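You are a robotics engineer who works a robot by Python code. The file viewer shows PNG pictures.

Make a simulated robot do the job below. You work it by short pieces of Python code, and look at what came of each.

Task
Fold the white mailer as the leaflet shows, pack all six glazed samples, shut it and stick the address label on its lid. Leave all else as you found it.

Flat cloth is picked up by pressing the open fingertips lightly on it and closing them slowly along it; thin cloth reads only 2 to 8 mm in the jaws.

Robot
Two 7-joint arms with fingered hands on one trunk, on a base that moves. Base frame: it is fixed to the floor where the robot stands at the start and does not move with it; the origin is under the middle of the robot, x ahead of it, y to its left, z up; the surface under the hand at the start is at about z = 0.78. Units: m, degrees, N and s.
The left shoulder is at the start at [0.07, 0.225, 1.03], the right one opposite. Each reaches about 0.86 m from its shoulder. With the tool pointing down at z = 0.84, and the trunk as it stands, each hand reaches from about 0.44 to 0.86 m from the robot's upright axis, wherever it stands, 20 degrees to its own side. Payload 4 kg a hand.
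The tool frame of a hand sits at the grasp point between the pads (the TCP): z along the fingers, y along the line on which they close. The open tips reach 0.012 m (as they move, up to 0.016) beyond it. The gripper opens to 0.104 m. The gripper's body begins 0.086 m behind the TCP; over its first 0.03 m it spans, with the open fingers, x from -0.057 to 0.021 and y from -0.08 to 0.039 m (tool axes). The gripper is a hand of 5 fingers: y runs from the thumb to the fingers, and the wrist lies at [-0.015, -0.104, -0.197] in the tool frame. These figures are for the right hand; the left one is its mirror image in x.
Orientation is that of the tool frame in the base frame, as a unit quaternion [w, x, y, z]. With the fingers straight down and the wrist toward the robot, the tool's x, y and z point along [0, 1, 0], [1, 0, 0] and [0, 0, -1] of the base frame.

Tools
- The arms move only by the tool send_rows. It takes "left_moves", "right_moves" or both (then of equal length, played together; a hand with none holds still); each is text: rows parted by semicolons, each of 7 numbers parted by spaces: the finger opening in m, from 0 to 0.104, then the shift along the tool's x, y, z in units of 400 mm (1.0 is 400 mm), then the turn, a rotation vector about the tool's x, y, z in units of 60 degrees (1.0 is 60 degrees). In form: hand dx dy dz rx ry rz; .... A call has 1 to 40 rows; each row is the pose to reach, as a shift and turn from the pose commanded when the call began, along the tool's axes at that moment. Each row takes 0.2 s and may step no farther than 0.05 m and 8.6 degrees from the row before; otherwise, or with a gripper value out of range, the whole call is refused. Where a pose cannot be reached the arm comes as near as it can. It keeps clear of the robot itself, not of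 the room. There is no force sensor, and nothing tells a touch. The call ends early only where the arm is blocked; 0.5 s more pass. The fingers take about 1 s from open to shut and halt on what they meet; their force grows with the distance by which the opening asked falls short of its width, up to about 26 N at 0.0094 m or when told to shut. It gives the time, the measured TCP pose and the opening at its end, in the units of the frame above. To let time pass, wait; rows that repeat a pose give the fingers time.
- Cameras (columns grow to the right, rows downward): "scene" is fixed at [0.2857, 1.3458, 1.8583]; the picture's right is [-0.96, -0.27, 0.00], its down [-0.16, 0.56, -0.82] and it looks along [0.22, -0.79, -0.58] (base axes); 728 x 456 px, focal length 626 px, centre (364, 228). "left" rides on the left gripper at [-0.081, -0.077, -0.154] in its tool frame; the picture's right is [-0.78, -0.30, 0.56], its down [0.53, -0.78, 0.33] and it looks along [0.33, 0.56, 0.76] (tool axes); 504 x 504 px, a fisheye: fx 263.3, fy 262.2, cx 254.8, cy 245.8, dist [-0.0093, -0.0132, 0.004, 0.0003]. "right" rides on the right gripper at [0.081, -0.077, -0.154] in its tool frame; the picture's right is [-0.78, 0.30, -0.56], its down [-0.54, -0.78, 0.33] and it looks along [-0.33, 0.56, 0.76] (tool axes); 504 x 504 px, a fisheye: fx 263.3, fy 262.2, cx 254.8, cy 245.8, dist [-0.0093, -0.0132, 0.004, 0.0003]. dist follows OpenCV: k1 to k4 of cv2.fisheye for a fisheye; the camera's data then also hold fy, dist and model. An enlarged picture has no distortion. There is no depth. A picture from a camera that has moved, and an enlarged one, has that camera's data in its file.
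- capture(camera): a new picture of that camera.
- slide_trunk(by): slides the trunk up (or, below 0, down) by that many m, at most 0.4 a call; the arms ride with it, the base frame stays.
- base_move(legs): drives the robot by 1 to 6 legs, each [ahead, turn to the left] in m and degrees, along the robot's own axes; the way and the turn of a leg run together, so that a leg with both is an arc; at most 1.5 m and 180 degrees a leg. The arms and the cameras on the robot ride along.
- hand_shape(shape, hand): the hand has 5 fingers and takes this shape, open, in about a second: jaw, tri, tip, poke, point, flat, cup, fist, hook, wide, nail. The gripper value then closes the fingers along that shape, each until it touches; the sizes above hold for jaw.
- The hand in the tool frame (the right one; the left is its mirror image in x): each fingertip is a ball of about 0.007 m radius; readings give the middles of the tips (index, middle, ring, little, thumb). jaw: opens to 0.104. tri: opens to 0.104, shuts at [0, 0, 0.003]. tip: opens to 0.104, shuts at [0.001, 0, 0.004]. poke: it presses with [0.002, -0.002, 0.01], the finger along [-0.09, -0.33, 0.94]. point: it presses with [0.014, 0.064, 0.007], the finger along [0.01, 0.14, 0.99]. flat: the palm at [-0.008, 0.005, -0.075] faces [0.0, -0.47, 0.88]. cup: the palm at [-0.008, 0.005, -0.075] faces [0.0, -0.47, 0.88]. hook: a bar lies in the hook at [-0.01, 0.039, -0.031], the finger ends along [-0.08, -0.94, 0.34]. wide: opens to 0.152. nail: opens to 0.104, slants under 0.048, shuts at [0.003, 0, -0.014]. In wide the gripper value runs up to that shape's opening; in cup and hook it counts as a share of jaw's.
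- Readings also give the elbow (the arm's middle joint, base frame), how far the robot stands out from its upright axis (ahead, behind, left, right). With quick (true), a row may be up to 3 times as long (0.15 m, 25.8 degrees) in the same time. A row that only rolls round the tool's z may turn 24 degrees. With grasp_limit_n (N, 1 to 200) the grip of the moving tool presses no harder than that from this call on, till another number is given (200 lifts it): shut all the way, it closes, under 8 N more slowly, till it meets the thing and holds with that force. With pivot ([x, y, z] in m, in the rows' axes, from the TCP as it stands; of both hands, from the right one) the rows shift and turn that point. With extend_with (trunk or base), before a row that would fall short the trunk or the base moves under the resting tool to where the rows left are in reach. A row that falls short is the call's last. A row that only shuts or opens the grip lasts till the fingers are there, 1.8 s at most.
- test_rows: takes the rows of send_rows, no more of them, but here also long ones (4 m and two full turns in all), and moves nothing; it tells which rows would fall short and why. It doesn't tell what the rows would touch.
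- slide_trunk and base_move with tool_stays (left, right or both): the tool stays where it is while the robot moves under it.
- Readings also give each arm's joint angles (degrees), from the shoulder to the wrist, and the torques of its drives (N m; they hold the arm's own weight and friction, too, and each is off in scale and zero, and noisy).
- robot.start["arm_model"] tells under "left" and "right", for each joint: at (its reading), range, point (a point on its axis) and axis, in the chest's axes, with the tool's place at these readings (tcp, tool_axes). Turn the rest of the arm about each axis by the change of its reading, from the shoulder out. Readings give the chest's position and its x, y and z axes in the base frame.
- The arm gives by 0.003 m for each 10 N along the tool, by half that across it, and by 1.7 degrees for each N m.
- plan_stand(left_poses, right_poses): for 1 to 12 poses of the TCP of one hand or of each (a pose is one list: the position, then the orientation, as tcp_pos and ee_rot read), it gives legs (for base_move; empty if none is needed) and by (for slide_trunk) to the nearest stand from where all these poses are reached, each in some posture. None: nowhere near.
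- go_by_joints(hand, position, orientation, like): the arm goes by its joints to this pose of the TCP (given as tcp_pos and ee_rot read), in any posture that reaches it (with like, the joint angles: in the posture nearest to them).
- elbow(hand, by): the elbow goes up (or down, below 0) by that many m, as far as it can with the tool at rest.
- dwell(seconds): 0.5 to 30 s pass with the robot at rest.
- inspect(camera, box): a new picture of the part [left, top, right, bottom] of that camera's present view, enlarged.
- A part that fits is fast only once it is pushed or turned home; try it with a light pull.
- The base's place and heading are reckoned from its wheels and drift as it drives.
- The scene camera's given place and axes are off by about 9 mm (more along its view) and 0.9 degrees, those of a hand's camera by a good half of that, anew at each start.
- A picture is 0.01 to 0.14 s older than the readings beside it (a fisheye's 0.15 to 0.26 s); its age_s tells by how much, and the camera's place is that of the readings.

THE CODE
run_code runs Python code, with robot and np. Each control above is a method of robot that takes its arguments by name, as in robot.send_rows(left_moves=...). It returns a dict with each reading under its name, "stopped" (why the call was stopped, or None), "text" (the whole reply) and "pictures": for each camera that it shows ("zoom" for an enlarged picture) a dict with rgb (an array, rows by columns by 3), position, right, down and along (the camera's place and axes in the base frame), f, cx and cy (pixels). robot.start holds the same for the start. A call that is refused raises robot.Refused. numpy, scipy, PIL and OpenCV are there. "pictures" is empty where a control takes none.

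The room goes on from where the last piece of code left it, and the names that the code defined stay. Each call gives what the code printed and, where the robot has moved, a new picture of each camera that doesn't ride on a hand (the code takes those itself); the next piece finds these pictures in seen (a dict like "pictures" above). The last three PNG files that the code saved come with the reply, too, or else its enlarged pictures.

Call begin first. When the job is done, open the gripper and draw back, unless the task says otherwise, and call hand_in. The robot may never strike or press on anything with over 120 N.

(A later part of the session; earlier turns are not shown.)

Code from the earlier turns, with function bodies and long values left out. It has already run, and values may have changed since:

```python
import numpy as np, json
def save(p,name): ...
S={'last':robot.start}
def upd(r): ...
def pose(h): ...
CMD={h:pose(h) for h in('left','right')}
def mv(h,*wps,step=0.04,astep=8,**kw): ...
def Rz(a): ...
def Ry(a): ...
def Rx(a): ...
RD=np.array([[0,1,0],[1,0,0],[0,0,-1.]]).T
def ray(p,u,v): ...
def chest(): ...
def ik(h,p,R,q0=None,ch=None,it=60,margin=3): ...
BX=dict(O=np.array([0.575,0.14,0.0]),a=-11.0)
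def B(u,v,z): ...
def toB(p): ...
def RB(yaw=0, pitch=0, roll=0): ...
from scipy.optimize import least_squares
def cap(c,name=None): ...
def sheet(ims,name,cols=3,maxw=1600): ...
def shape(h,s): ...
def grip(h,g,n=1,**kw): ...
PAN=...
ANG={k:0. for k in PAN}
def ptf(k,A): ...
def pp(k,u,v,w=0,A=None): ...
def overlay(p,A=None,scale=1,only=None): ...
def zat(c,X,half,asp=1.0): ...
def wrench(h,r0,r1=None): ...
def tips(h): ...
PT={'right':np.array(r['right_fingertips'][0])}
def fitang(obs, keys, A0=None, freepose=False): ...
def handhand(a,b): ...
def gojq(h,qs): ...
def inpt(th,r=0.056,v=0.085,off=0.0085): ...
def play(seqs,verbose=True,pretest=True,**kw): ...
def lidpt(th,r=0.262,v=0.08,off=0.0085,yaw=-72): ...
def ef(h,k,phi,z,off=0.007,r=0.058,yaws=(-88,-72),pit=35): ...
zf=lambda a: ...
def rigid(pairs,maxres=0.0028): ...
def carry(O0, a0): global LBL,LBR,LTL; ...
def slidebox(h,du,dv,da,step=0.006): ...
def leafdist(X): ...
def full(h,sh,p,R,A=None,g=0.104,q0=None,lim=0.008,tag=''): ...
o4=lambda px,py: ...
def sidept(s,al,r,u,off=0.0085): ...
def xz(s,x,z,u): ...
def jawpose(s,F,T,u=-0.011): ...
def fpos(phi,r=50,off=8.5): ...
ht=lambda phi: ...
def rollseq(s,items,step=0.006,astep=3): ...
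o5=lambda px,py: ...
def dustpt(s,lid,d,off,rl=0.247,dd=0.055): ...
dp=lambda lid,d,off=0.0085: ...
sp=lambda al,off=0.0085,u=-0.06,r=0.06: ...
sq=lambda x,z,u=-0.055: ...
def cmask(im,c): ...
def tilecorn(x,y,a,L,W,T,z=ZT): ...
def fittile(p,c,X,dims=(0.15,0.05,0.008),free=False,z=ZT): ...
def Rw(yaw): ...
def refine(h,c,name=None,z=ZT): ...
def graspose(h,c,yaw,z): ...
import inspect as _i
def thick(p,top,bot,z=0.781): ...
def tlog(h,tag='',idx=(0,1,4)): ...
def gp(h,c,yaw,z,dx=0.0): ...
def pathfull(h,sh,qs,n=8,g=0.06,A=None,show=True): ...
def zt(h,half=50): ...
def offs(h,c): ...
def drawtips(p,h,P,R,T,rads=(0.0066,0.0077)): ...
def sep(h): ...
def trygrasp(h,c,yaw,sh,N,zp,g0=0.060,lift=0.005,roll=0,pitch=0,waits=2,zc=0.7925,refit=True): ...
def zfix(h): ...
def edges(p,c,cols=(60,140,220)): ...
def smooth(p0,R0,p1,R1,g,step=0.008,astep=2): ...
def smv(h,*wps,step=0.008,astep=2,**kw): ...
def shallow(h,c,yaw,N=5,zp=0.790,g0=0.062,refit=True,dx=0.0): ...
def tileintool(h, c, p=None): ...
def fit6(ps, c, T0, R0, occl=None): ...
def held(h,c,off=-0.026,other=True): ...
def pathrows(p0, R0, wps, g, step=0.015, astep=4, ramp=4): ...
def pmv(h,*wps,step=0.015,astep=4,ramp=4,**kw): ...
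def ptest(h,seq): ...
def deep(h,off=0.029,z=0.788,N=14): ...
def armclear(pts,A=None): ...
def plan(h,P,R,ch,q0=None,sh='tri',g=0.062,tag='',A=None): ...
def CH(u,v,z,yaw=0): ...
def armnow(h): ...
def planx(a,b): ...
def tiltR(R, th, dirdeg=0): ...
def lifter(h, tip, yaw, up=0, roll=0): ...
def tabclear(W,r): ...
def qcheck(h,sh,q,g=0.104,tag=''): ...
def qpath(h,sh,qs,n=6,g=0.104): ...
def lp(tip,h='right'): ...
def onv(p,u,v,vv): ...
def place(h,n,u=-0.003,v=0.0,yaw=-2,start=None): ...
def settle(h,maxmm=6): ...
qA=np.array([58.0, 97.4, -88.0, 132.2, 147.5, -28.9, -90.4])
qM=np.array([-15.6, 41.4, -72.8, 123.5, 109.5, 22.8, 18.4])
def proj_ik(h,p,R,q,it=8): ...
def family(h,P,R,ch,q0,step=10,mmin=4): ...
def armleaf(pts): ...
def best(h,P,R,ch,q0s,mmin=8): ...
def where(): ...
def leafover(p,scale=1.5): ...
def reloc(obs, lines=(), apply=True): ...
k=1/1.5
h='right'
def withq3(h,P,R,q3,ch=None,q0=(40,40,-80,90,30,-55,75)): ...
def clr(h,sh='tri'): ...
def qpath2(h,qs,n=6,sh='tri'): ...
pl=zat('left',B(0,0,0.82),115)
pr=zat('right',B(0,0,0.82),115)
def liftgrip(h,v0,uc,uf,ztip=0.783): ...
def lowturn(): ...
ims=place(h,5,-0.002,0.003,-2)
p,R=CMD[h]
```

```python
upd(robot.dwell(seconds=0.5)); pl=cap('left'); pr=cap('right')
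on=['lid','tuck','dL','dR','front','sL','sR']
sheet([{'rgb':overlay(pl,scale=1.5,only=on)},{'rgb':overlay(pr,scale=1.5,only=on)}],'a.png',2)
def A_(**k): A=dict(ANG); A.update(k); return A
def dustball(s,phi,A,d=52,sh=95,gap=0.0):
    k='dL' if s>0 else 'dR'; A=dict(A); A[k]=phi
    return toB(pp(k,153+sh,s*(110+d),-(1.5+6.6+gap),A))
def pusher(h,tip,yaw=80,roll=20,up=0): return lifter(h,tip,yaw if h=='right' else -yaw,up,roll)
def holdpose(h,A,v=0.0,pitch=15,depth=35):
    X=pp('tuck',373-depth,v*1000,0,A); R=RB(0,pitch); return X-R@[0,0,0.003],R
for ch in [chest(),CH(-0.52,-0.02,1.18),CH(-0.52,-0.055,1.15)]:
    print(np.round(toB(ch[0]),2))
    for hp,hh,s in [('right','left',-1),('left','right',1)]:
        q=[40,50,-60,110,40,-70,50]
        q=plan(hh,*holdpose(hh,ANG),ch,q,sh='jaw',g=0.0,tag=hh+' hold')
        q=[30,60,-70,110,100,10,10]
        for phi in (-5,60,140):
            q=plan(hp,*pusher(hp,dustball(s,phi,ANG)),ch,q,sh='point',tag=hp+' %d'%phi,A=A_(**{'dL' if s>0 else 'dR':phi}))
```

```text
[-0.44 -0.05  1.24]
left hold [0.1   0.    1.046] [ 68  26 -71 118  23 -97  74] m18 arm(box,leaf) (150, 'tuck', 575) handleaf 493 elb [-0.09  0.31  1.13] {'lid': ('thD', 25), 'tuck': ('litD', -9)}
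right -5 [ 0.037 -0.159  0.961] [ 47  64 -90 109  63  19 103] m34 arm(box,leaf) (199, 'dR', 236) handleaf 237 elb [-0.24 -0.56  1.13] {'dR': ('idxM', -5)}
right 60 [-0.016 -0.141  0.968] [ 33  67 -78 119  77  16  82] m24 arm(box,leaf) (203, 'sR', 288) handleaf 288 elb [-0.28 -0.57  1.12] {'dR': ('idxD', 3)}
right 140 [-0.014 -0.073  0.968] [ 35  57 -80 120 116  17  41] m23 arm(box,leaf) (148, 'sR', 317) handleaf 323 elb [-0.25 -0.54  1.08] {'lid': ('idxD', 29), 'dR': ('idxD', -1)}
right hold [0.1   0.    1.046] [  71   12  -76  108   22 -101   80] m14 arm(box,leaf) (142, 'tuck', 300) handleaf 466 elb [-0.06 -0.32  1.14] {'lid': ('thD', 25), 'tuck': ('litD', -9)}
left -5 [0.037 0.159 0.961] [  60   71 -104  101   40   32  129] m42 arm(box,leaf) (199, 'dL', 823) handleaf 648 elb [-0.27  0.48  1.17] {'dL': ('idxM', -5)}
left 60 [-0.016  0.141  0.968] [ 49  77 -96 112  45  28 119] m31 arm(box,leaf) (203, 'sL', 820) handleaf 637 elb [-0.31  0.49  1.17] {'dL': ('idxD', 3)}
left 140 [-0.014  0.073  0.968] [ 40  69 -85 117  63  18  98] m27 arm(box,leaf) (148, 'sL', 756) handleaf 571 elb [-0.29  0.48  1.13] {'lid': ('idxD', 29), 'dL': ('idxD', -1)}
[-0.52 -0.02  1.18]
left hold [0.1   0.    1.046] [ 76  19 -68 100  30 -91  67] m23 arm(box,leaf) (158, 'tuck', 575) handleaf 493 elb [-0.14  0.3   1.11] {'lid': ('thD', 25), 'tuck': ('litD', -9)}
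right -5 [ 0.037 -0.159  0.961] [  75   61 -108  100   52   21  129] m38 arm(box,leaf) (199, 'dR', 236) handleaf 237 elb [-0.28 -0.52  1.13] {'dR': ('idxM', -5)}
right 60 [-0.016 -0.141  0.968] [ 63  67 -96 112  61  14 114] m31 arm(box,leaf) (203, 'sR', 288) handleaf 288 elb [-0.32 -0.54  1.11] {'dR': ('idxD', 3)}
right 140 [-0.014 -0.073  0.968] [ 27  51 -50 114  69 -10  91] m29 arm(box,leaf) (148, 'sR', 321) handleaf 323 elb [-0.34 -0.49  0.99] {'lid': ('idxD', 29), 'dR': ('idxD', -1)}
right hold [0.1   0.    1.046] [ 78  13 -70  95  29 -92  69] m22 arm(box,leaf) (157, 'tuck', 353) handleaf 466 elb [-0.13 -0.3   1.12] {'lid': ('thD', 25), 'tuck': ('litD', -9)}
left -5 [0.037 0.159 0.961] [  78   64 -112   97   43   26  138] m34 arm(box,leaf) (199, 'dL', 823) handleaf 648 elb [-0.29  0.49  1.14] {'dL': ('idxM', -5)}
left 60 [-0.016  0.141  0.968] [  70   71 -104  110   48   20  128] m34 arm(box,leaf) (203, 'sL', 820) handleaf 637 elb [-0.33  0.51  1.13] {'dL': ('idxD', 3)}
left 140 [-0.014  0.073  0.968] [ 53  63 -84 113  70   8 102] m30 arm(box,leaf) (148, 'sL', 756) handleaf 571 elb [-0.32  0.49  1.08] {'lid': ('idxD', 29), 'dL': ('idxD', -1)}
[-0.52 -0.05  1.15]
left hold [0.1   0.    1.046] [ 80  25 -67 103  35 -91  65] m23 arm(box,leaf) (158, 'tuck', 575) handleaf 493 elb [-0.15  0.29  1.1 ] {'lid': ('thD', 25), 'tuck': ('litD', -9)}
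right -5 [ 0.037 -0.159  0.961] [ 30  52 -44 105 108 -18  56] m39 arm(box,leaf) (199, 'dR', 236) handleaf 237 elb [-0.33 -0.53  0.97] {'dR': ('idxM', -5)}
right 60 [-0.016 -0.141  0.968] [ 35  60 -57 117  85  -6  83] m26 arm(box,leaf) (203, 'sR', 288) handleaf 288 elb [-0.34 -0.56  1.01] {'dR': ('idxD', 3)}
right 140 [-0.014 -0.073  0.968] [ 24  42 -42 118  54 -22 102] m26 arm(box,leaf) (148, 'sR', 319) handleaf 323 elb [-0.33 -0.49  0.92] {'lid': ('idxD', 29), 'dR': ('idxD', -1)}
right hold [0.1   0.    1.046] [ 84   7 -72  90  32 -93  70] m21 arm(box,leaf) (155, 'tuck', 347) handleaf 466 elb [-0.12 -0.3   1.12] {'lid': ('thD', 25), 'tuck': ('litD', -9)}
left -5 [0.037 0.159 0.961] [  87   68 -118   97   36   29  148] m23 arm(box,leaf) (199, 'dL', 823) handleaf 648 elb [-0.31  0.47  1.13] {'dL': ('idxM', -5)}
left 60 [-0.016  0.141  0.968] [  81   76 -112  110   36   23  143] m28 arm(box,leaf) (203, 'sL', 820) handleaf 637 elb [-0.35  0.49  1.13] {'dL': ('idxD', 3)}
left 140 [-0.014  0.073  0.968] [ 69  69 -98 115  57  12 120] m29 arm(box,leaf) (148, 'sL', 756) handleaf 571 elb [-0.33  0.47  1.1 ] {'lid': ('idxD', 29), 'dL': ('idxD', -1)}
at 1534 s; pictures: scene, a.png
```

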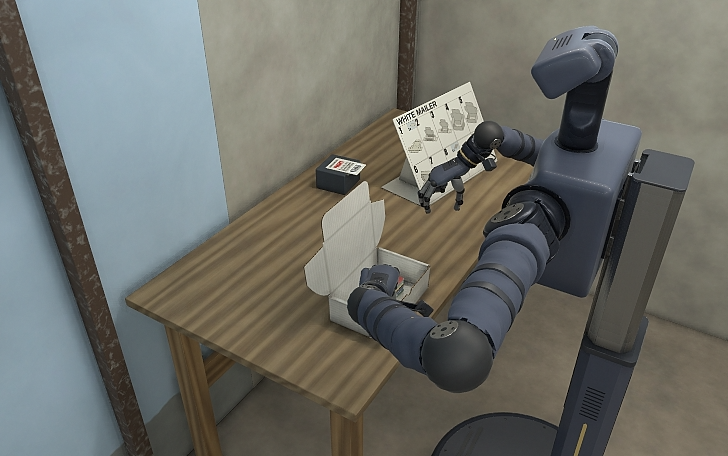

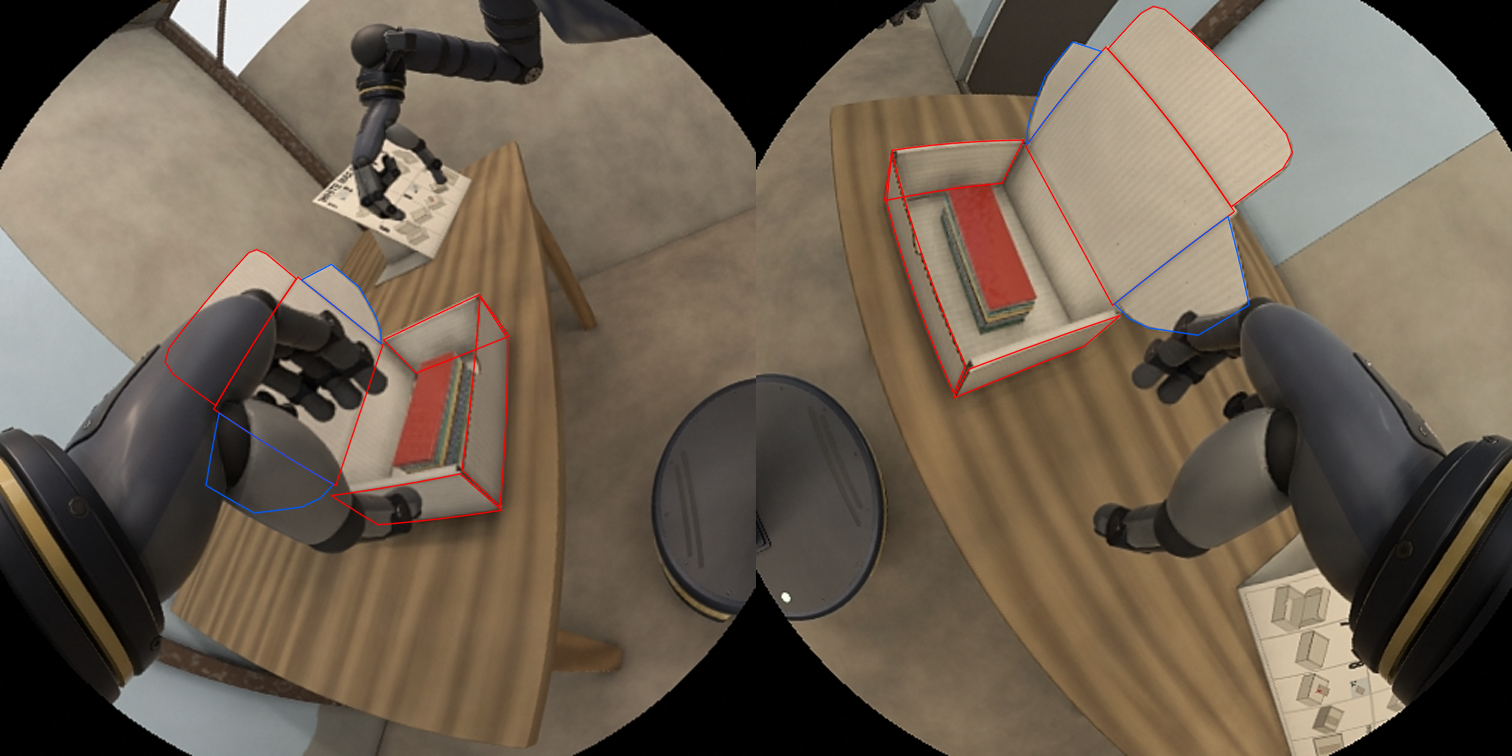

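```python
def holdpose(h,A,v=0.03,roll=35,depth=30,dpitch=3):
    s=1 if h=='left' else -1; Rk=Rz(BX['a'])@ptf('tuck',A)[0]; X=pp('tuck',373-depth,s*v*1000,0,A)
    zd=-Rk[:,0]; yd=-Rk[:,2]; R=np.stack([np.cross(yd,zd),yd,zd],1)@Rx(-dpitch)@Ry(-s*roll)
    return X-R@[0,0,0.003],R
ch=chest()
for hh in ('left','right'):
    for roll in (25,40,55):
        P,R=holdpose(hh,ANG,roll=roll); q=plan(hh,P,R,ch,[40,50,-60,110,40,-70,50],sh='tri',g=0.0,tag=hh+' %d'%roll); print('     z',np.round(Rz(-BX['a'])@R[:,2],2),'y',np.round(Rz(-BX['a'])@R[:,1],2))
for hp,s in [('right',-1),('left',1)]:
    for yaw,roll,up in [(80,10,-25),(70,10,-35),(85,0,-40)]:
        q=[30,60,-50,110,90,-30,20]
        for phi in (-5,60,140):
            q=plan(hp,*pusher(hp,dustball(s,phi,ANG,sh=100,d=54),yaw,roll,up),ch,q,sh='point',tag=hp+' %d,%d,%d phi %d'%(yaw,roll,up,phi),A=A_(**{'dL' if s>0 else 'dR':phi}))
```

```text
left 25 [0.102 0.031 1.051] [ 59  39 -53 114  53 -78  70] m30 arm(box,leaf) (139, 'tuck', 657) handleaf 529 elb [-0.14  0.37  1.11] {'lid': ('ringD', 23), 'tuck': ('idxD', -5)}
     z [-0.05 -0.42 -0.91] y [ 1.   -0.   -0.05]
left 40 [0.102 0.032 1.051] [ 49  42 -45 114  57 -64  69] m29 arm(box,leaf) (128, 'tuck', 687) handleaf 530 elb [-0.18  0.39  1.08] {'lid': ('litD', 16), 'tuck': ('idxD', -5)}
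     z [-0.04 -0.64 -0.76] y [ 1.   -0.   -0.05]
left 55 [0.102 0.032 1.05 ] [ 40  46 -41 113  64 -48  67] m31 arm(box,leaf) (121, 'tuck', 706) handleaf 531 elb [-0.21  0.41  1.06] {'lid': ('litD', 7), 'tuck': ('idxD', -5), 'dL': ('litM', 33)}
     z [-0.03 -0.82 -0.57] y [ 1.   -0.   -0.05]
right 25 [ 0.102 -0.031  1.051] [ 63  26 -59 110  45 -83  79] m32 arm(box,leaf) (139, 'tuck', 281) handleaf 407 elb [-0.09 -0.4   1.11] {'lid': ('ringD', 23), 'tuck': ('idxD', -5)}
     z [-0.05  0.42 -0.91] y [ 1.   -0.   -0.05]
right 40 [ 0.102 -0.032  1.051] [ 51  29 -50 113  44 -71  79] m31 arm(box,leaf) (128, 'tuck', 285) handleaf 391 elb [-0.13 -0.42  1.06] {'lid': ('litD', 16), 'tuck': ('idxD', -5)}
     z [-0.04  0.64 -0.76] y [ 1.   -0.   -0.05]
right 55 [ 0.102 -0.032  1.05 ] [ 41  32 -44 113  47 -56  79] m30 arm(box,leaf) (120, 'tuck', 296) handleaf 359 elb [-0.16 -0.43  1.03] {'lid': ('litD', 7), 'tuck': ('idxD', -5), 'dR': ('litM', 33)}
     z [-0.03  0.82 -0.57] y [ 1.   -0.   -0.05]
right 80,10,-25 phi -5 [ 0.038 -0.161  0.958] [ 17  59 -42 119  57 -24  83] m24 arm(box,leaf) (197, 'dR', 276) handleaf 254 elb [-0.3  -0.55  1.07] {'dR': ('idxM', -6)}
right 80,10,-25 phi 60 [-0.017 -0.142  0.966] [  5  59 -34 130  42 -28  94] m13 arm(box,leaf) (201, 'dR', 329) handleaf 297 elb [-0.33 -0.55  1.06] {'dR': ('idxD', 3)}
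right 80,10,-25 phi 140 [-0.016 -0.072  0.966] [  7  42 -36 130  31 -42  94] m13 arm(box,leaf) (188, 'sR', 358) handleaf 354 elb [-0.32 -0.48  0.99] {'lid': ('idxD', 30), 'dR': ('idxD', -1)}
right 70,10,-35 phi -5 [ 0.039 -0.149  0.96 ] [ 13  48 -33 128  32 -51 100] m16 arm(box,leaf) (196, 'dR', 331) handleaf 276 elb [-0.3  -0.51  1.02] {'dR': ('idxM', -8)}
right 70,10,-35 phi 60 [-0.016 -0.13   0.968] [  4  46 -30 138  24 -56 103] m5 arm(box,leaf) (196, 'dR', 380) handleaf 320 elb [-0.33 -0.5   1.  ] {'dR': ('idxD', 3)}
right 70,10,-35 phi 140 [-0.014 -0.06   0.968] [  9  30 -38 136  13 -67 101] m8 arm(box,leaf) (201, 'sR', 379) handleaf 376 elb [-0.31 -0.43  0.95] {'lid': ('idxD', 30), 'dR': ('idxD', 0)}
right 85,0,-40 phi -5 [ 0.039 -0.173  0.952] [ 28  62 -48 119  62 -32  66] m25 arm(box,leaf) (194, 'dR', 274) handleaf 246 elb [-0.27 -0.56  1.1 ] {'dR': ('idxM', -5)}
right 85,0,-40 phi 60 [-0.016 -0.154  0.96 ] [ 21  65 -46 130  48 -34  79] m13 arm(box,leaf) (199, 'dR', 328) handleaf 289 elb [-0.3  -0.56  1.1 ] {'dR': ('idxD', 2)}
right 85,0,-40 phi 140 [-0.015 -0.084  0.96 ] [ 23  49 -47 130  36 -48  85] m13 arm(box,leaf) (207, 'tuck', 346) handleaf 346 elb [-0.26 -0.51  1.03] {'lid': ('idxD', 30), 'dR': ('idxD', -1)}
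left 80,10,-25 phi -5 [0.038 0.161 0.958] [ 15  71 -39 112 107 -19  37] m32 arm(box,leaf) (197, 'dL', 823) handleaf 651 elb [-0.33  0.48  1.12] {'dL': ('idxM', -6)}
left 80,10,-25 phi 60 [-0.017  0.142  0.966] [ 11  79 -43 123  95  -8  50] m20 arm(box,leaf) (201, 'dL', 822) handleaf 639 elb [-0.35  0.5   1.17] {'dL': ('idxD', 3)}
left 80,10,-25 phi 140 [-0.016  0.072  0.966] [  8  64 -37 128  50 -23  88] m16 arm(box,leaf) (188, 'sL', 757) handleaf 571 elb [-0.34  0.47  1.08] {'lid': ('idxD', 30), 'dL': ('idxD', -1)}
left 70,10,-35 phi -5 [0.039 0.149 0.96 ] [ 14  68 -35 123  49 -31  95] m21 arm(box,leaf) (196, 'dL', 790) handleaf 651 elb [-0.33  0.48  1.11] {'dL': ('idxM', -8)}
left 70,10,-35 phi 60 [-0.016  0.13   0.968] [ -1  71 -26 134  36 -33 106] m9 arm(box,leaf) (196, 'dL', 792) handleaf 640 elb [-0.36  0.49  1.12] {'dL': ('idxD', 3)}
left 70,10,-35 phi 140 [-0.014  0.06   0.968] [  6  52 -31 136  28 -51 103] m7 arm(box,leaf) (202, 'sL', 729) handleaf 571 elb [-0.34  0.43  1.03] {'lid': ('idxD', 30), 'dL': ('idxD', 0)}
left 85,0,-40 phi -5 [0.039 0.173 0.952] [ 25  72 -45 111  97 -28  33] m32 arm(box,leaf) (194, 'dL', 826) handleaf 650 elb [-0.32  0.49  1.14] {'dL': ('idxM', -5)}
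left 85,0,-40 phi 60 [-0.016  0.154  0.96 ] [ 20  80 -46 123  86 -20  46] m20 arm(box,leaf) (199, 'dL', 825) handleaf 639 elb [-0.34  0.5   1.17] {'dL': ('idxD', 2)}
left 85,0,-40 phi 140 [-0.015  0.084  0.96 ] [ 22  67 -46 128  57 -31  72] m16 arm(box,leaf) (207, 'tuck', 760) handleaf 570 elb [-0.31  0.48  1.11] {'lid': ('idxD', 30), 'dL': ('idxD', -1)}
at 1534 s; pictures: none, as the robot has not moved
```

```python
PH,RH=holdpose('left',ANG,roll=28); PH0=PH-RH[:,2]*0.05
qH=ik('left',PH0,RH,[59,39,-53,114,53,-78,70])[0]
ql=np.array(S['last']['left_joint angles'])
qH1=ik('left',PH0+Rz(BX['a'])@[-0.05,0.10,0.03],RH,qH)[0]
qpath('left','tri',[ql,qH1,qH],4,g=0.05)
def pz(h,tip): return pusher(h,tip,85,5,-30)
tp0=dustball(-1,0,ANG,d=95,sh=100,gap=16)
qr=np.array(S['last']['right_joint angles']); qP0=ik('right',*pz('right',tp0),[25,62,-45,117,65,-28,70])[0]
print(); qpath('right','point',[qr,qP0],5)
```

```text
[ 56  90 -74 130 131 -39 -53] [-0.108  0.158  1.005] tab thD 205 armtab 316 arm (276, 'dL', 855) leaf 669 {}
 [ 58  81 -65 127 113 -50 -15] [-0.075  0.154  1.027] tab ringD 232 armtab 359 arm (253, 'tuck', 832) leaf 659 {}
 [ 61  73 -55 124  95 -61  23] [-0.018  0.153  1.063] tab ringD 263 armtab 385 arm (248, 'tuck', 817) leaf 654 {}
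 [ 63  65 -46 121  78 -71  61] [0.054 0.155 1.125] tab ringD 322 armtab 378 arm (266, 'tuck', 811) leaf 666 {}
 [ 63  60 -48 119  74 -72  63] [0.069 0.133 1.117] tab ringD 314 armtab 358 arm (242, 'tuck', 784) leaf 641 {}
 [ 64  55 -49 117  70 -73  65] [0.083 0.109 1.109] tab ringD 306 armtab 341 arm (219, 'tuck', 756) leaf 614 {'tuck': ('midD', 23)}
 [ 64  49 -51 115  66 -74  67] [0.094 0.083 1.102] tab ringD 299 armtab 325 arm (197, 'tuck', 727) leaf 585 {'tuck': ('midD', 16)}
 [ 65  44 -53 113  62 -76  69] [0.104 0.055 1.095] tab ringD 292 armtab 313 arm (179, 'tuck', 696) leaf 555 {'tuck': ('ringD', 20)}

 [ 18  55 -27 137  58 -71  27] [-0.057 -0.19   0.966] tab idxD 184 armtab 255 arm (249, 'dR', 368) leaf 330 {}
 [ 20  58 -33 131  67 -59  31] [-0.048 -0.172  0.959] tab idxD 179 armtab 263 arm (225, 'dR', 338) leaf 315 {}
 [ 22  61 -38 125  76 -47  35] [-0.027 -0.167  0.956] tab litP 172 armtab 259 arm (209, 'dR', 302) leaf 291 {}
 [ 24  64 -43 118  84 -34  40] [ 0.006 -0.178  0.955] tab litP 158 armtab 240 arm (206, 'dR', 266) leaf 254 {'dR': ('idxD', 12)}
 [ 25  67 -48 112  93 -22  44] [ 0.049 -0.211  0.953] tab litP 145 armtab 215 arm (217, 'dR', 233) leaf 203 {'dR': ('idxD', 32)}
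at 1534 s; pictures: none, as the robot has not moved
```

```python
shape('left','tri'); grip('left',0.05,2,verbose=False,grasp_limit_n=200)
gojq('left',[qH1])
mv('left',(PH0-RH[:,2]*0.03,RH),(PH0,RH),verbose=False)
shape('right','point')
mv('right',pz('right',tp0+[-0.06,-0.05,0.01]),pz('right',tp0+[0,-0.02,0]),pz('right',tp0))
mv('left',(PH,RH),step=0.015)
upd(robot.dwell(seconds=0.5)); sheet([zat('left',PH,80),zat('right',B(0.09,-0.12,0.98),110)],'a.png',2)
```

```text
left [0.0538 0.1548 1.1246] [61.5, 64.8, -44.8, 121.6, 77.3, -71.2, 61.0] 1540.4
right at [ 0.5478 -0.067   0.9525] err [ 0.0006  0.0006 -0.0003] aerr 0.2 gap 0.0958 t 1546.7 q [2.3, 37.4, -4.8, 111.6, 75.5, -55.1, 38.2]
left at [0.669  0.1509 1.0571] err [0.0019 0.001  0.0061] aerr 0.7 gap 0.0492 t 1548.0 q [61.2, 41.5, -55.9, 113.7, 55.0, -73.0, 71.4]
at 1548 s; pictures: scene, a.png
```

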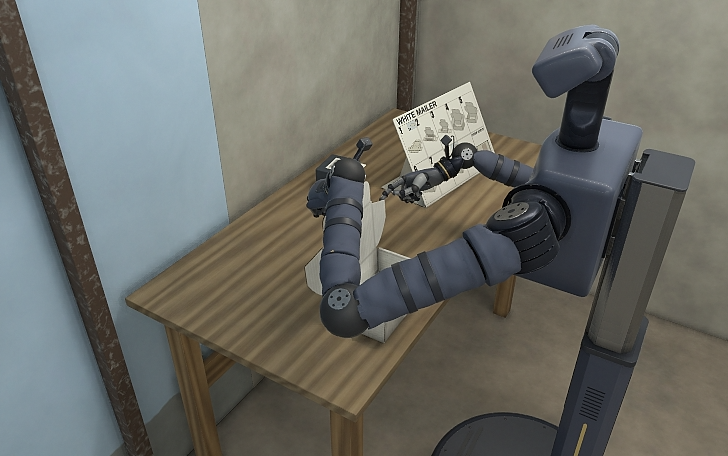

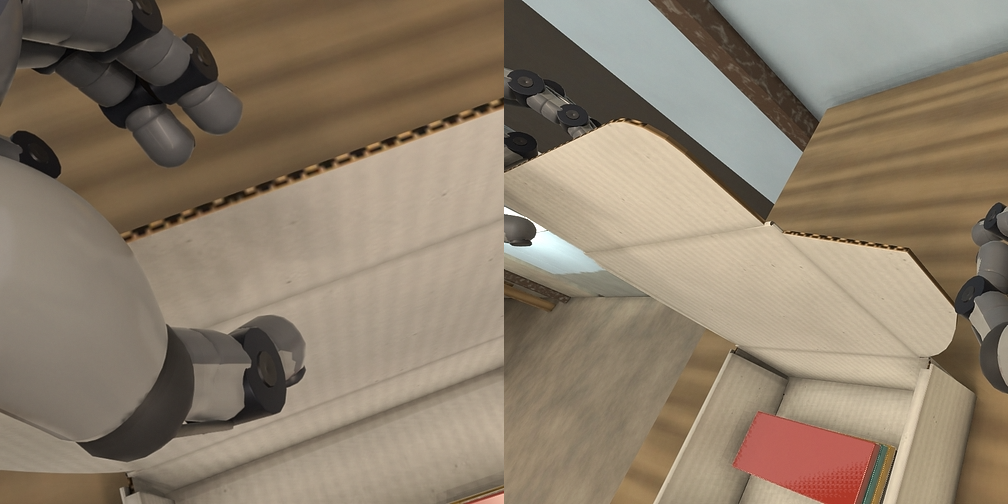

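```python
print(pose('left')[0]-CMD['left'][0],chest()[0][2]); r1=dict(S['last']); z1=zat('right',PH+[0,0,0.03],50)
PH,RH=holdpose('left',ANG,roll=20,depth=22)
mv('left',(PH,RH),step=0.015); upd(robot.dwell(seconds=0.5)); print(np.round(wrench('left',dict(S['last']),r1),1),pose('left')[0]-CMD['left'][0])
sheet([z1,zat('right',PH+[0,0,0.03],50),zat('scene',PH,30)],'a.png',2)
```

```text
[0.0022 0.0011 0.0062] 1.2392
left at [0.6682 0.1499 1.0578] err [ 0.0004  0.0006 -0.0013] aerr 0.3 gap 0.0496 t 1549.3 q [65.5, 38.2, -58.9, 112.9, 53.3, -80.5, 70.7]
[0.2 4.3 9.6] [ 0.0007  0.0002 -0.0012]
at 1550 s; pictures: scene, a.png
```

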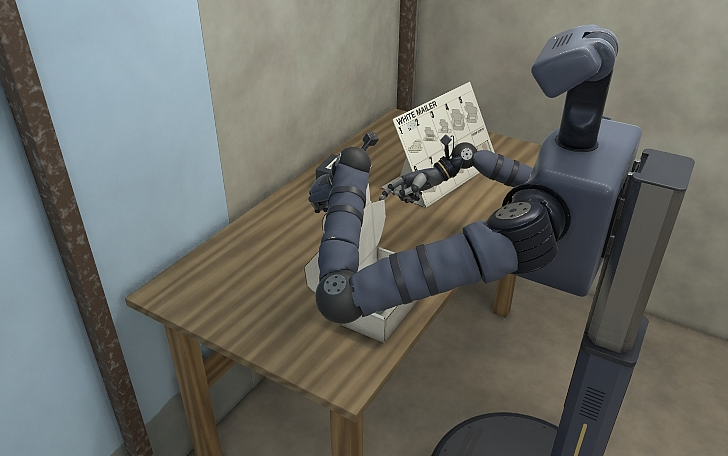

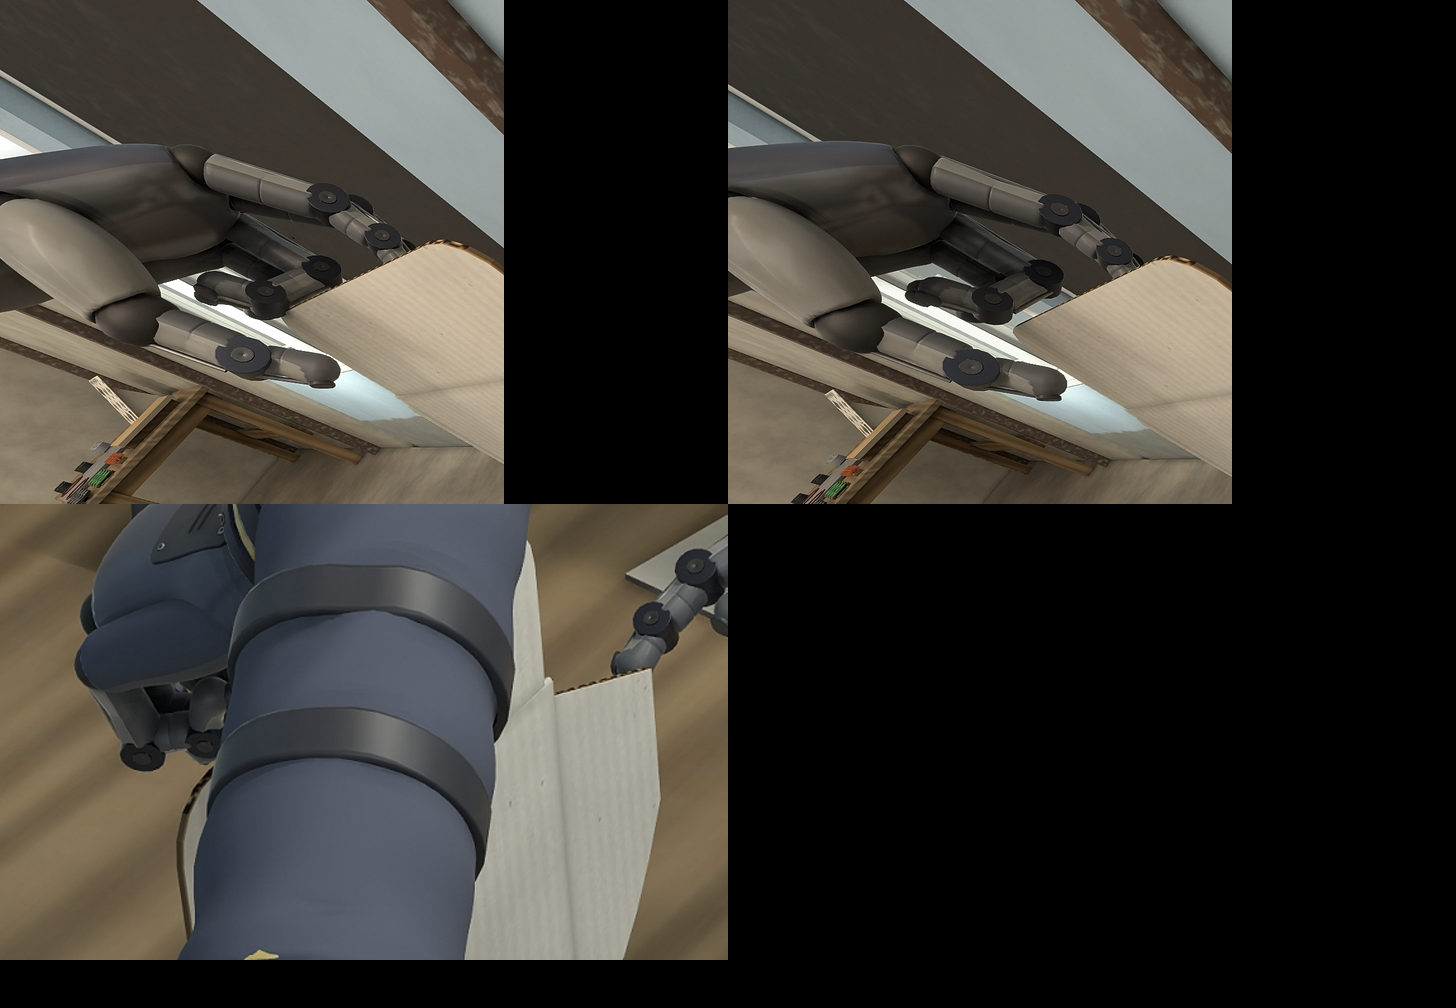

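```python
grip('left',0.0,4,grasp_limit_n=10,verbose=False); print(S['last']['left_finger_gap'])
upd(robot.dwell(seconds=0.5)); r0=dict(S['last'])
def arc(h,s,phis,A,d=54,sh=100): return [pz(h,dustball(s,f,A,d=d,sh=sh,gap=0)) for f in phis]
pmv('right',pz('right',dustball(-1,0,ANG,d=56,sh=100,gap=14)),*arc('right',-1,range(0,101,10),ANG),step=0.007)
upd(robot.dwell(seconds=0.5)); print(np.round(wrench('right',r0),1),np.round(wrench('left',r0),1))
A=A_(dR=100); pl=cap('left'); pr=zat('right',B(0.06,-0.08,0.96),120)
sheet([{'rgb':overlay(pl,A,scale=1.5,only=on)},{'rgb':overlay(pr,A,scale=1.5,only=on)}],'a.png',2)
```

```text
0.0
right at [0.5033 0.0459 0.9635] err [ 0.0031 -0.0012 -0.0003] aerr 0.3 gap 0.0958 t 1558.6 q [-5.8, 30.2, -11.9, 130.6, 52.3, -55.8, 56.0]
[ 1.8 -9.6  2.5] [-2.1  2.7 -0. ]
at 1559 s; pictures: scene, a.png
```

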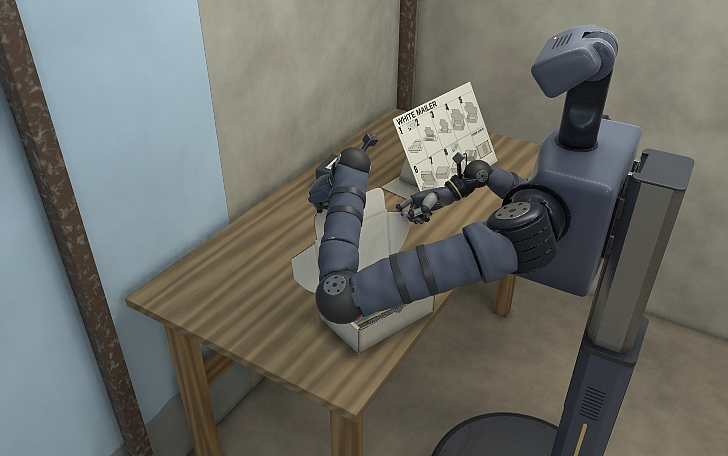

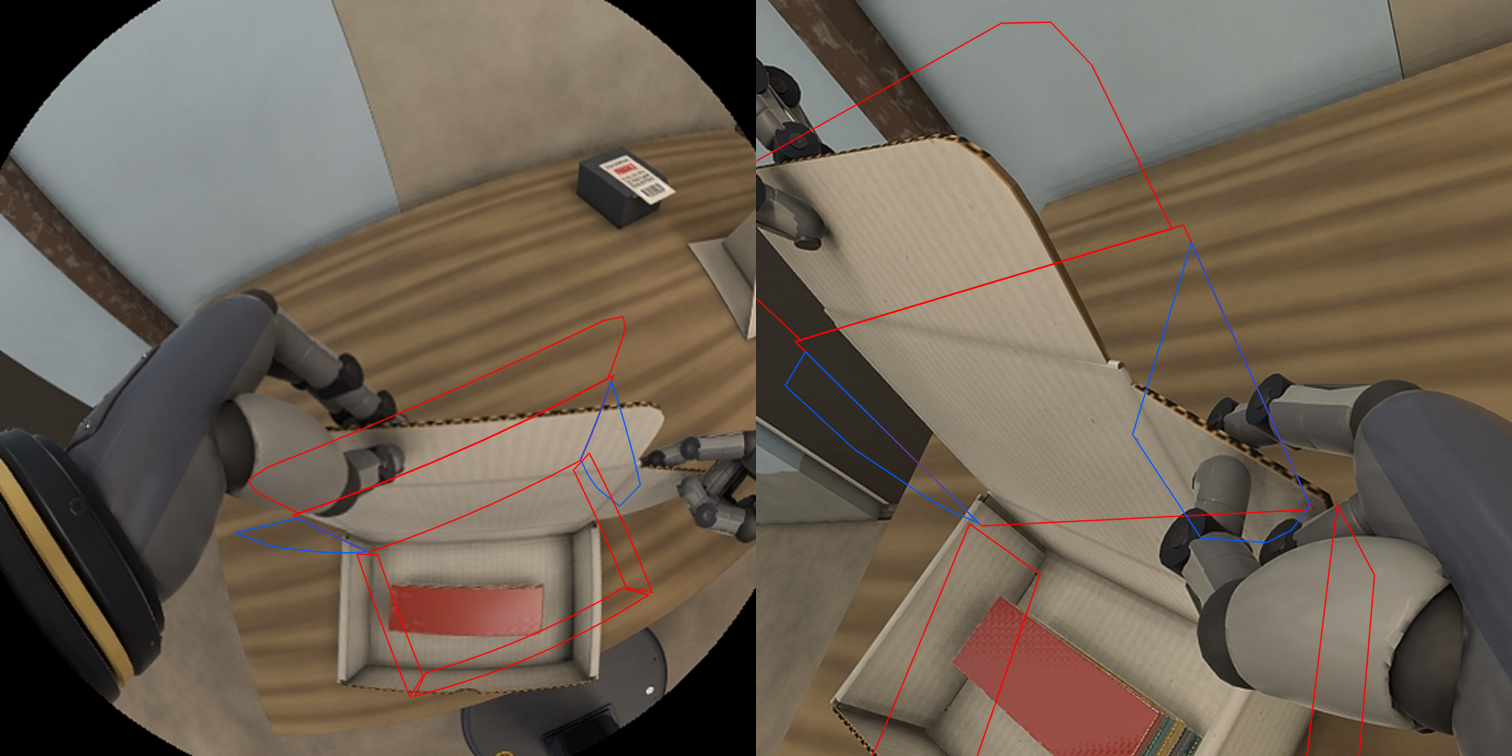

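```python
TF={'O':BX['O'].copy(),'a':BX['a']}
def toT(p): return Rz(-TF['a'])@(np.array(p)-TF['O'])
def TT(u,v,z): return TF['O']+Rz(TF['a'])@np.array([u,v,z])
def tabclear(W,r):
    Wb=np.array([toT(w) for w in np.atleast_2d(W)]); lo=np.array([-0.142,-1.11,0.70]); hi=np.array([0.58,0.338,0.781])
    return np.linalg.norm(np.maximum(np.maximum(lo-Wb,Wb-hi),0),axis=1)-r
def boxfit(obs):
    O0,a0=BX['O'].copy(),BX['a']
    def f(x): return np.concatenate([np.cross(O0+[x[0],x[1],0]+Rz(a0+x[2])@np.array(X)-ray(p,u,v)[0],ray(p,u,v)[1])*1000 for p,u,v,X in obs])
    s=least_squares(f,np.zeros(3),x_scale=[1e-3,1e-3,0.1],loss='soft_l1',f_scale=1.5); BX['O']=O0+[s.x[0],s.x[1],0]; BX['a']=a0+s.x[2]
    print('box in table frame',np.round(toT(BX['O']),4),'%.2f'%(BX['a']-TF['a']),'res',np.round(np.linalg.norm(s.fun.reshape(-1,3),axis=1),1))
boxfit([(pl,346*k,537*k,(0.0765,0.120,0.8595)),(pl,598*k,524*k,(0.0765,-0.120,0.8595)),(pl,340*k,682*k,(-0.079,0.120,0.8595)),(pl,601*k,681*k,(-0.079,-0.120,0.8595)),(pr,(985-756)*k,495*k,(0.0765,0.120,0.8595)),(pr,(835-756)*k,703*k,(-0.079,0.120,0.8595))])
print([np.round(toT(B(a,b,0))[:2],3) for a in(-.078,.078) for b in (-.123,.123)])
A=fitang([(pr,((1120-756)*k,364*k),'lid',(303.5,-110)),(pr,((1330-756)*k,498*k),'dR',(274,-176.5)),(pr,((826-756)*k,310*k),'lid',(303.5,110)),(pr,((958-756)*k,138*k),'tuck',(373,-86))],['lid','tuck','dR'])
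pr2=cap('right'); sc=zat('scene',B(0,0,0.88),85)
sheet([{'rgb':overlay(pl,A,scale=1.5,only=on)},{'rgb':overlay(pr,A,scale=1.5,only=on)}],'a.png',2); save(sc,'b.png')
print(np.round(tips('right'),3))
```

```text
box in table frame [-0.0151  0.0397  0.    ] -21.32 res [3.9 1.1 3.  6.  3.6 3.2]
[array([-0.132, -0.047]), array([-0.043,  0.183]), array([ 0.013, -0.103]), array([0.102, 0.126])]
{'lid': np.float64(-10.0), 'tuck': np.float64(-4.0), 'dR': np.float64(3.0)} [] res [1.6 2.  1.5 4.5]
[[ 0.104 -0.119  0.967]
 [ 0.063 -0.201  0.984]
 [ 0.062 -0.212  0.974]
 [ 0.064 -0.223  0.966]
 [ 0.085 -0.15   0.986]]
at 1559 s; pictures: a.png, b.png
```

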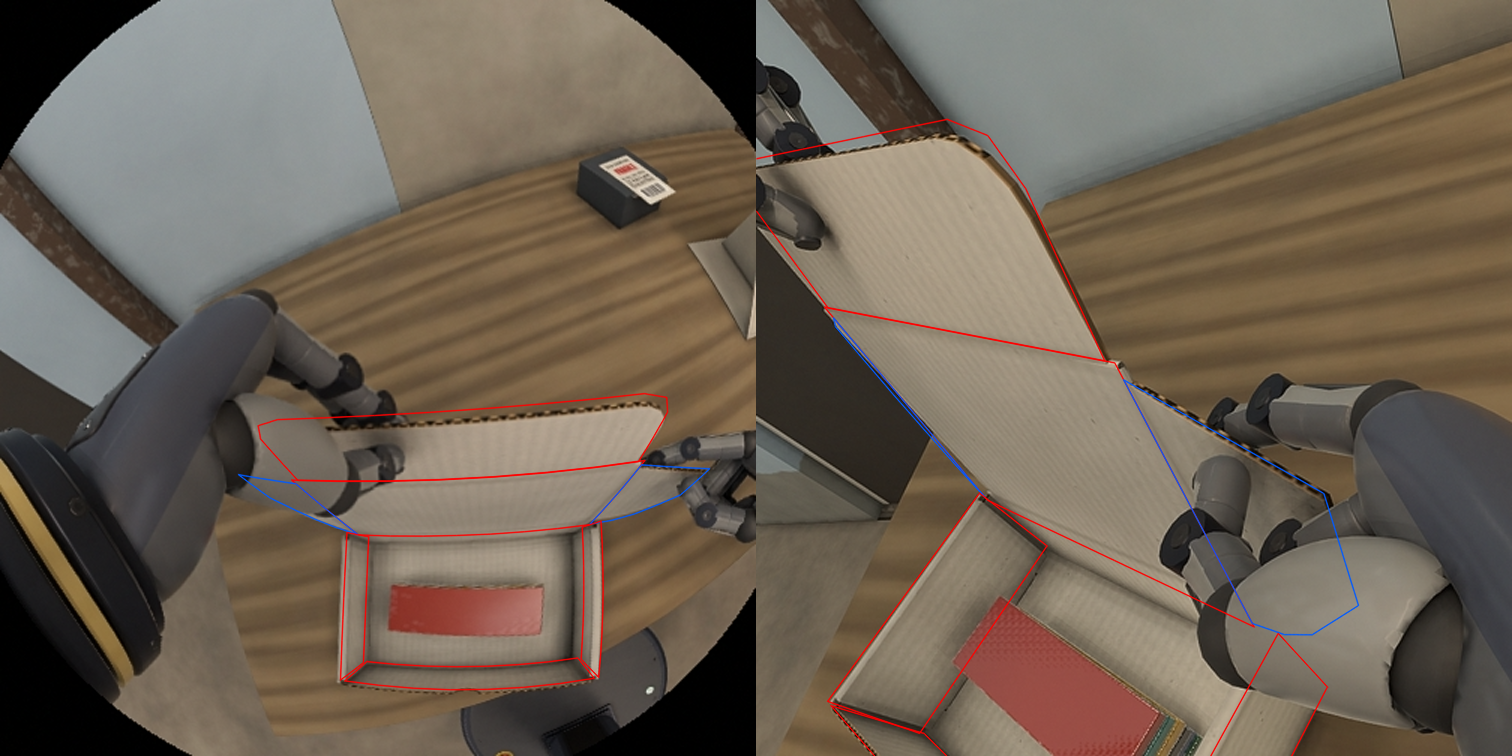

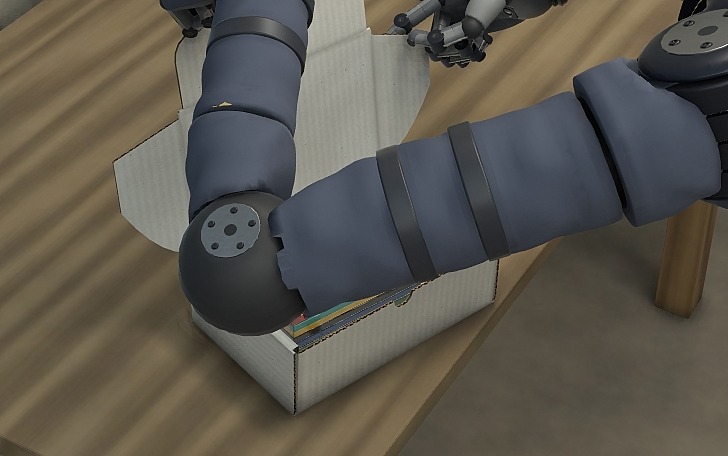

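```python
ANG.update(lid=-10,tuck=-2,dR=3)
p,R=CMD['right']; d=Rz(BX['a'])@np.array([0,-1.0,0])
pmv('right',(p+d*0.07+Rz(BX['a'])@[0.003,0,0],R),(p+d*0.12,R),step=0.008)
upd(robot.dwell(seconds=0.5)); print(np.round(wrench('left',r0),1)); pl=cap('left'); pr=cap('right')
sheet([{'rgb':overlay(pl,scale=1.5,only=on)},{'rgb':overlay(pr,scale=1.5,only=on)}],'a.png',2)
piv=pose('left')[0]; print(toB(piv))
def pushpose(tipT): 
    R=Rz(TF['a']+10)@Ry(-25)@RD; return TT(*tipT)-R@PT['right'],R
c0=toT(B(-0.0865,-0.108,0.815)); print(c0)
q=None
for t in [c0+[-0.03,0,0.1],c0+[-0.02,0,0],c0,np.array([-0.0865,-0.108,0.815])]: q=plan('right',*pushpose(t),chest(),q,sh='point')
```

```text
right at [ 0.4269 -0.0481  0.9625] err [ 0.0005 -0.0006 -0.0013] aerr 0.2 gap 0.0 t 1563.1 q [-27.3, 42.9, 11.7, 131.5, 80.6, -49.0, 36.8]
[-1.6 -0.7 -0.2]
[0.1132 0.0347 1.0569]
[-0.1349 -0.0295  0.815 ]
 [-0.158 -0.162  0.885] [-41  17 -60 135 -75 -56  56] m8 arm(box,leaf) (265, 'sR', 609) handleaf 510 elb [-0.37 -0.57  0.99] {}
 [-0.149 -0.158  0.785] [-29  22 -62 118 -75 -57  76] m25 arm(box,leaf) (218, 'sR', 567) handleaf 485 elb [-0.31 -0.57  0.96] {'base': ('idxD', 34), 'front': ('idxD', 19), 'eFR': ('idxD', 19), 'sR': ('idxD', 19), 'iR': ('idxD', 24)}
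 [-0.13  -0.151  0.785] [-24  23 -64 118 -70 -60  75] m25 arm(box,leaf) (199, 'sR', 544) handleaf 473 elb [-0.28 -0.57  0.95] {'base': ('idxD', 24), 'front': ('idxD', 0), 'eFR': ('idxD', 5), 'sR': ('idxD', 7), 'spR': ('idxM', 29), 'iR': ('idxD', 8)}
 [-0.056 -0.206  0.785] [-19  36 -57 124 -59 -56  78] m20 arm(box,leaf) (187, 'sR', 480) handleaf 381 elb [-0.22 -0.62  0.97] {'eFR': ('idxD', 37), 'eBR': ('idxD', 40), 'sR': ('idxD', 33), 'iR': ('idxD', 40)}
at 1564 s; pictures: scene, a.png
```

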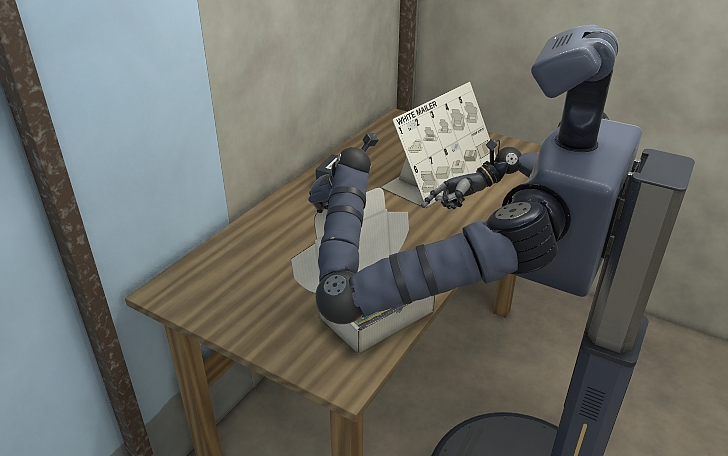

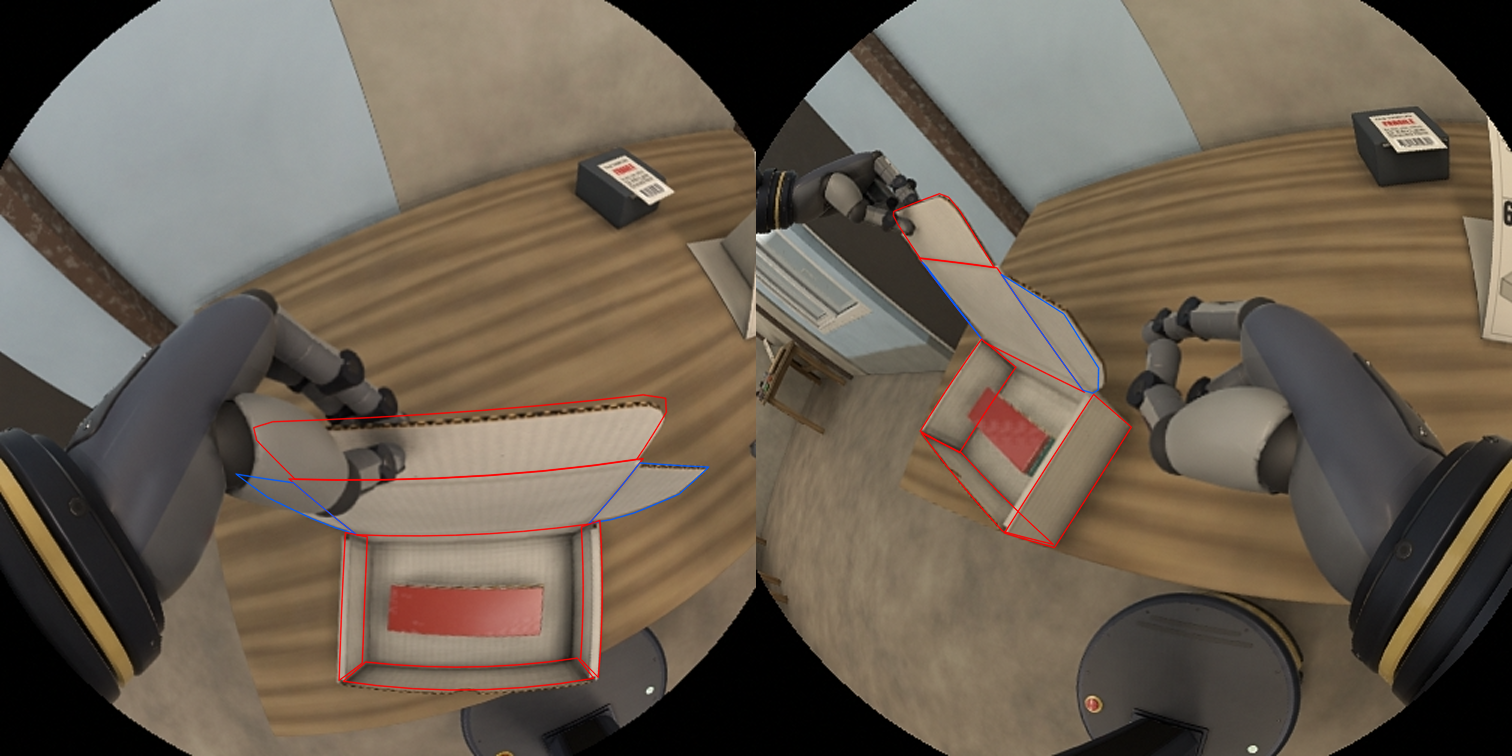

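```python
Pw,Rw_=B(-0.025,-0.1188,0.847),RB(90)
qr=np.array(S['last']['right_joint angles'])
q=plan('right',Pw+[0,0,0.07],Rw_,chest(),[20,60,-50,115,85,-55,-40],g=0.04); q2=plan('right',Pw,Rw_,chest(),q,g=0.04)
qI=ik('right',B(0.0,-0.22,0.95),RB(90),q)[0]
qpath('right','tri',[qr,qI,q],4,g=0.04)
print(handhand(('left','tri',*CMD['left'],0.0),('right','tri',Pw+[0,0,0.07],Rw_,0.04)),toB(S['last']['left_elbow']))
```

```text
[-0.025 -0.119  0.917] [ 37  36 -60 130  48 -73   8] m14 arm(box,leaf) (130, 'dR', 313) handleaf 432 elb [ 0.01 -0.52  1.02] {}
 [-0.025 -0.119  0.847] [ 30  37 -64 123  42 -63   3] m21 arm(box,leaf) (85, 'dR', 326) handleaf 404 elb [-0.01 -0.53  1.01] {'front': ('idxM', 38), 'eFR': ('idxM', 15), 'eBR': ('ringD', 16), 'sR': ('thD', 15), 'spR': ('idxM', 13), 'iR': ('idxM', 13)}
 [-12  47  -4 133  77 -53  28] [ 0.017 -0.217  0.972] tab litD 162 armtab 236 arm (217, 'dR', 335) leaf 312 {'dR': ('midM', 37)}
 [  4  51 -19 135  73 -57  18] [-0.005 -0.195  0.97 ] tab ringD 170 armtab 243 arm (192, 'dR', 352) leaf 353 {'dR': ('ringP', 36)}
 [ 19  55 -35 137  69 -60   9] [-0.011 -0.198  0.96 ] tab thD 167 armtab 254 arm (186, 'dR', 366) leaf 375 {}
 [ 35  59 -51 139  65 -64   0] [ 0.   -0.22  0.95] tab midD 158 armtab 277 arm (191, 'dR', 371) leaf 383 {}
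 [ 35  53 -53 136  61 -66   2] [-0.003 -0.196  0.939] tab midD 148 armtab 251 arm (170, 'dR', 358) leaf 393 {}
 [ 36  47 -55 134  56 -69   4] [-0.008 -0.171  0.93 ] tab midD 139 armtab 228 arm (152, 'dR', 343) leaf 402 {}
 [ 36  42 -57 132  52 -71   6] [-0.015 -0.145  0.923] tab midD 131 armtab 208 arm (138, 'dR', 327) leaf 415 {}
 [ 37  36 -60 130  48 -73   8] [-0.025 -0.119  0.917] tab midD 125 armtab 191 arm (130, 'dR', 313) leaf 432 {}
('thD', 'palm', 148) [-0.2238  0.2707  1.1355]
at 1564 s; pictures: none, as the robot has not moved
```

```python
p,R=CMD['right']; mv('right',(p+Rz(BX['a'])@[-0.03,-0.02,0],R),verbose=False)
shape('right','tri'); grip('right',0.04,2,verbose=False,grasp_limit_n=200)
gojq('right',[qI]); mv('right',(Pw+[0,0,0.07],Rw_),verbose=False); mv('right',(Pw,Rw_),step=0.015)
grip('right',0.0,4,grasp_limit_n=14,verbose=False); print(S['last']['right_finger_gap'])
O0,a0=BX['O'].copy(),BX['a']; O1=TT(0.010,0.0,0); a1=TF['a']
PL,RL=CMD['left']; pivb=Rz(-a0)@(PL-O0)
piv1=O1+Rz(a1)@pivb; sl=[];sr=[]; n=20
for i in range(1,n+1):
    s=0.5-0.5*np.cos(np.pi*i/n); a=a0+(a1-a0)*s; pv=PL+(piv1-PL)*s
    sl.append((pv,RL,0.0)); sr.append((pv+Rz(a-a0)@(Pw-PL),Rz(a-a0)@Rw_,0.0))
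play({'left':sl,'right':sr}); BX['O']=O1*[1,1,0]; BX['a']=a1
grip('right',0.04,3,verbose=False,grasp_limit_n=200); p,R=CMD['right']; mv('right',(p+[0,0,0.05],R),(B(-0.04,-0.22,0.95),RB(60)),verbose=False)
upd(robot.dwell(seconds=0.5)); pl=cap('left'); pr=cap('right')
sheet([{'rgb':overlay(pl,scale=1.5,only=on)},{'rgb':overlay(pr,scale=1.5,only=on)}],'a.png',2)
```

```text
right [ 0.0003 -0.219   0.9492] [34.4, 58.4, -50.5, 138.4, 64.6, -64.8, -0.6] 1571.4
right at [0.4644 0.1132 0.8477] err [-0.0004  0.0002  0.0007] aerr 0.7 gap 0.0412 t 1574.0 q [30.1, 36.6, -63.6, 122.5, 42.0, -62.5, 2.9]
0.005
left at [0.6878 0.1488 1.0576] err [-0.0004  0.0018 -0.0015] aerr 0.1 gap 0.0 t 1581.3 q [66.7, 37.6, -59.6, 108.7, 54.2, -78.3, 68.2]
right at [0.5123 0.0394 0.8474] err [0.     0.     0.0004] aerr 0.7 gap 0.0039 t 1581.3 q [41.2, 41.1, -62.7, 105.6, 77.3, -60.6, -39.5]
at 1586 s; pictures: scene, a.png
```

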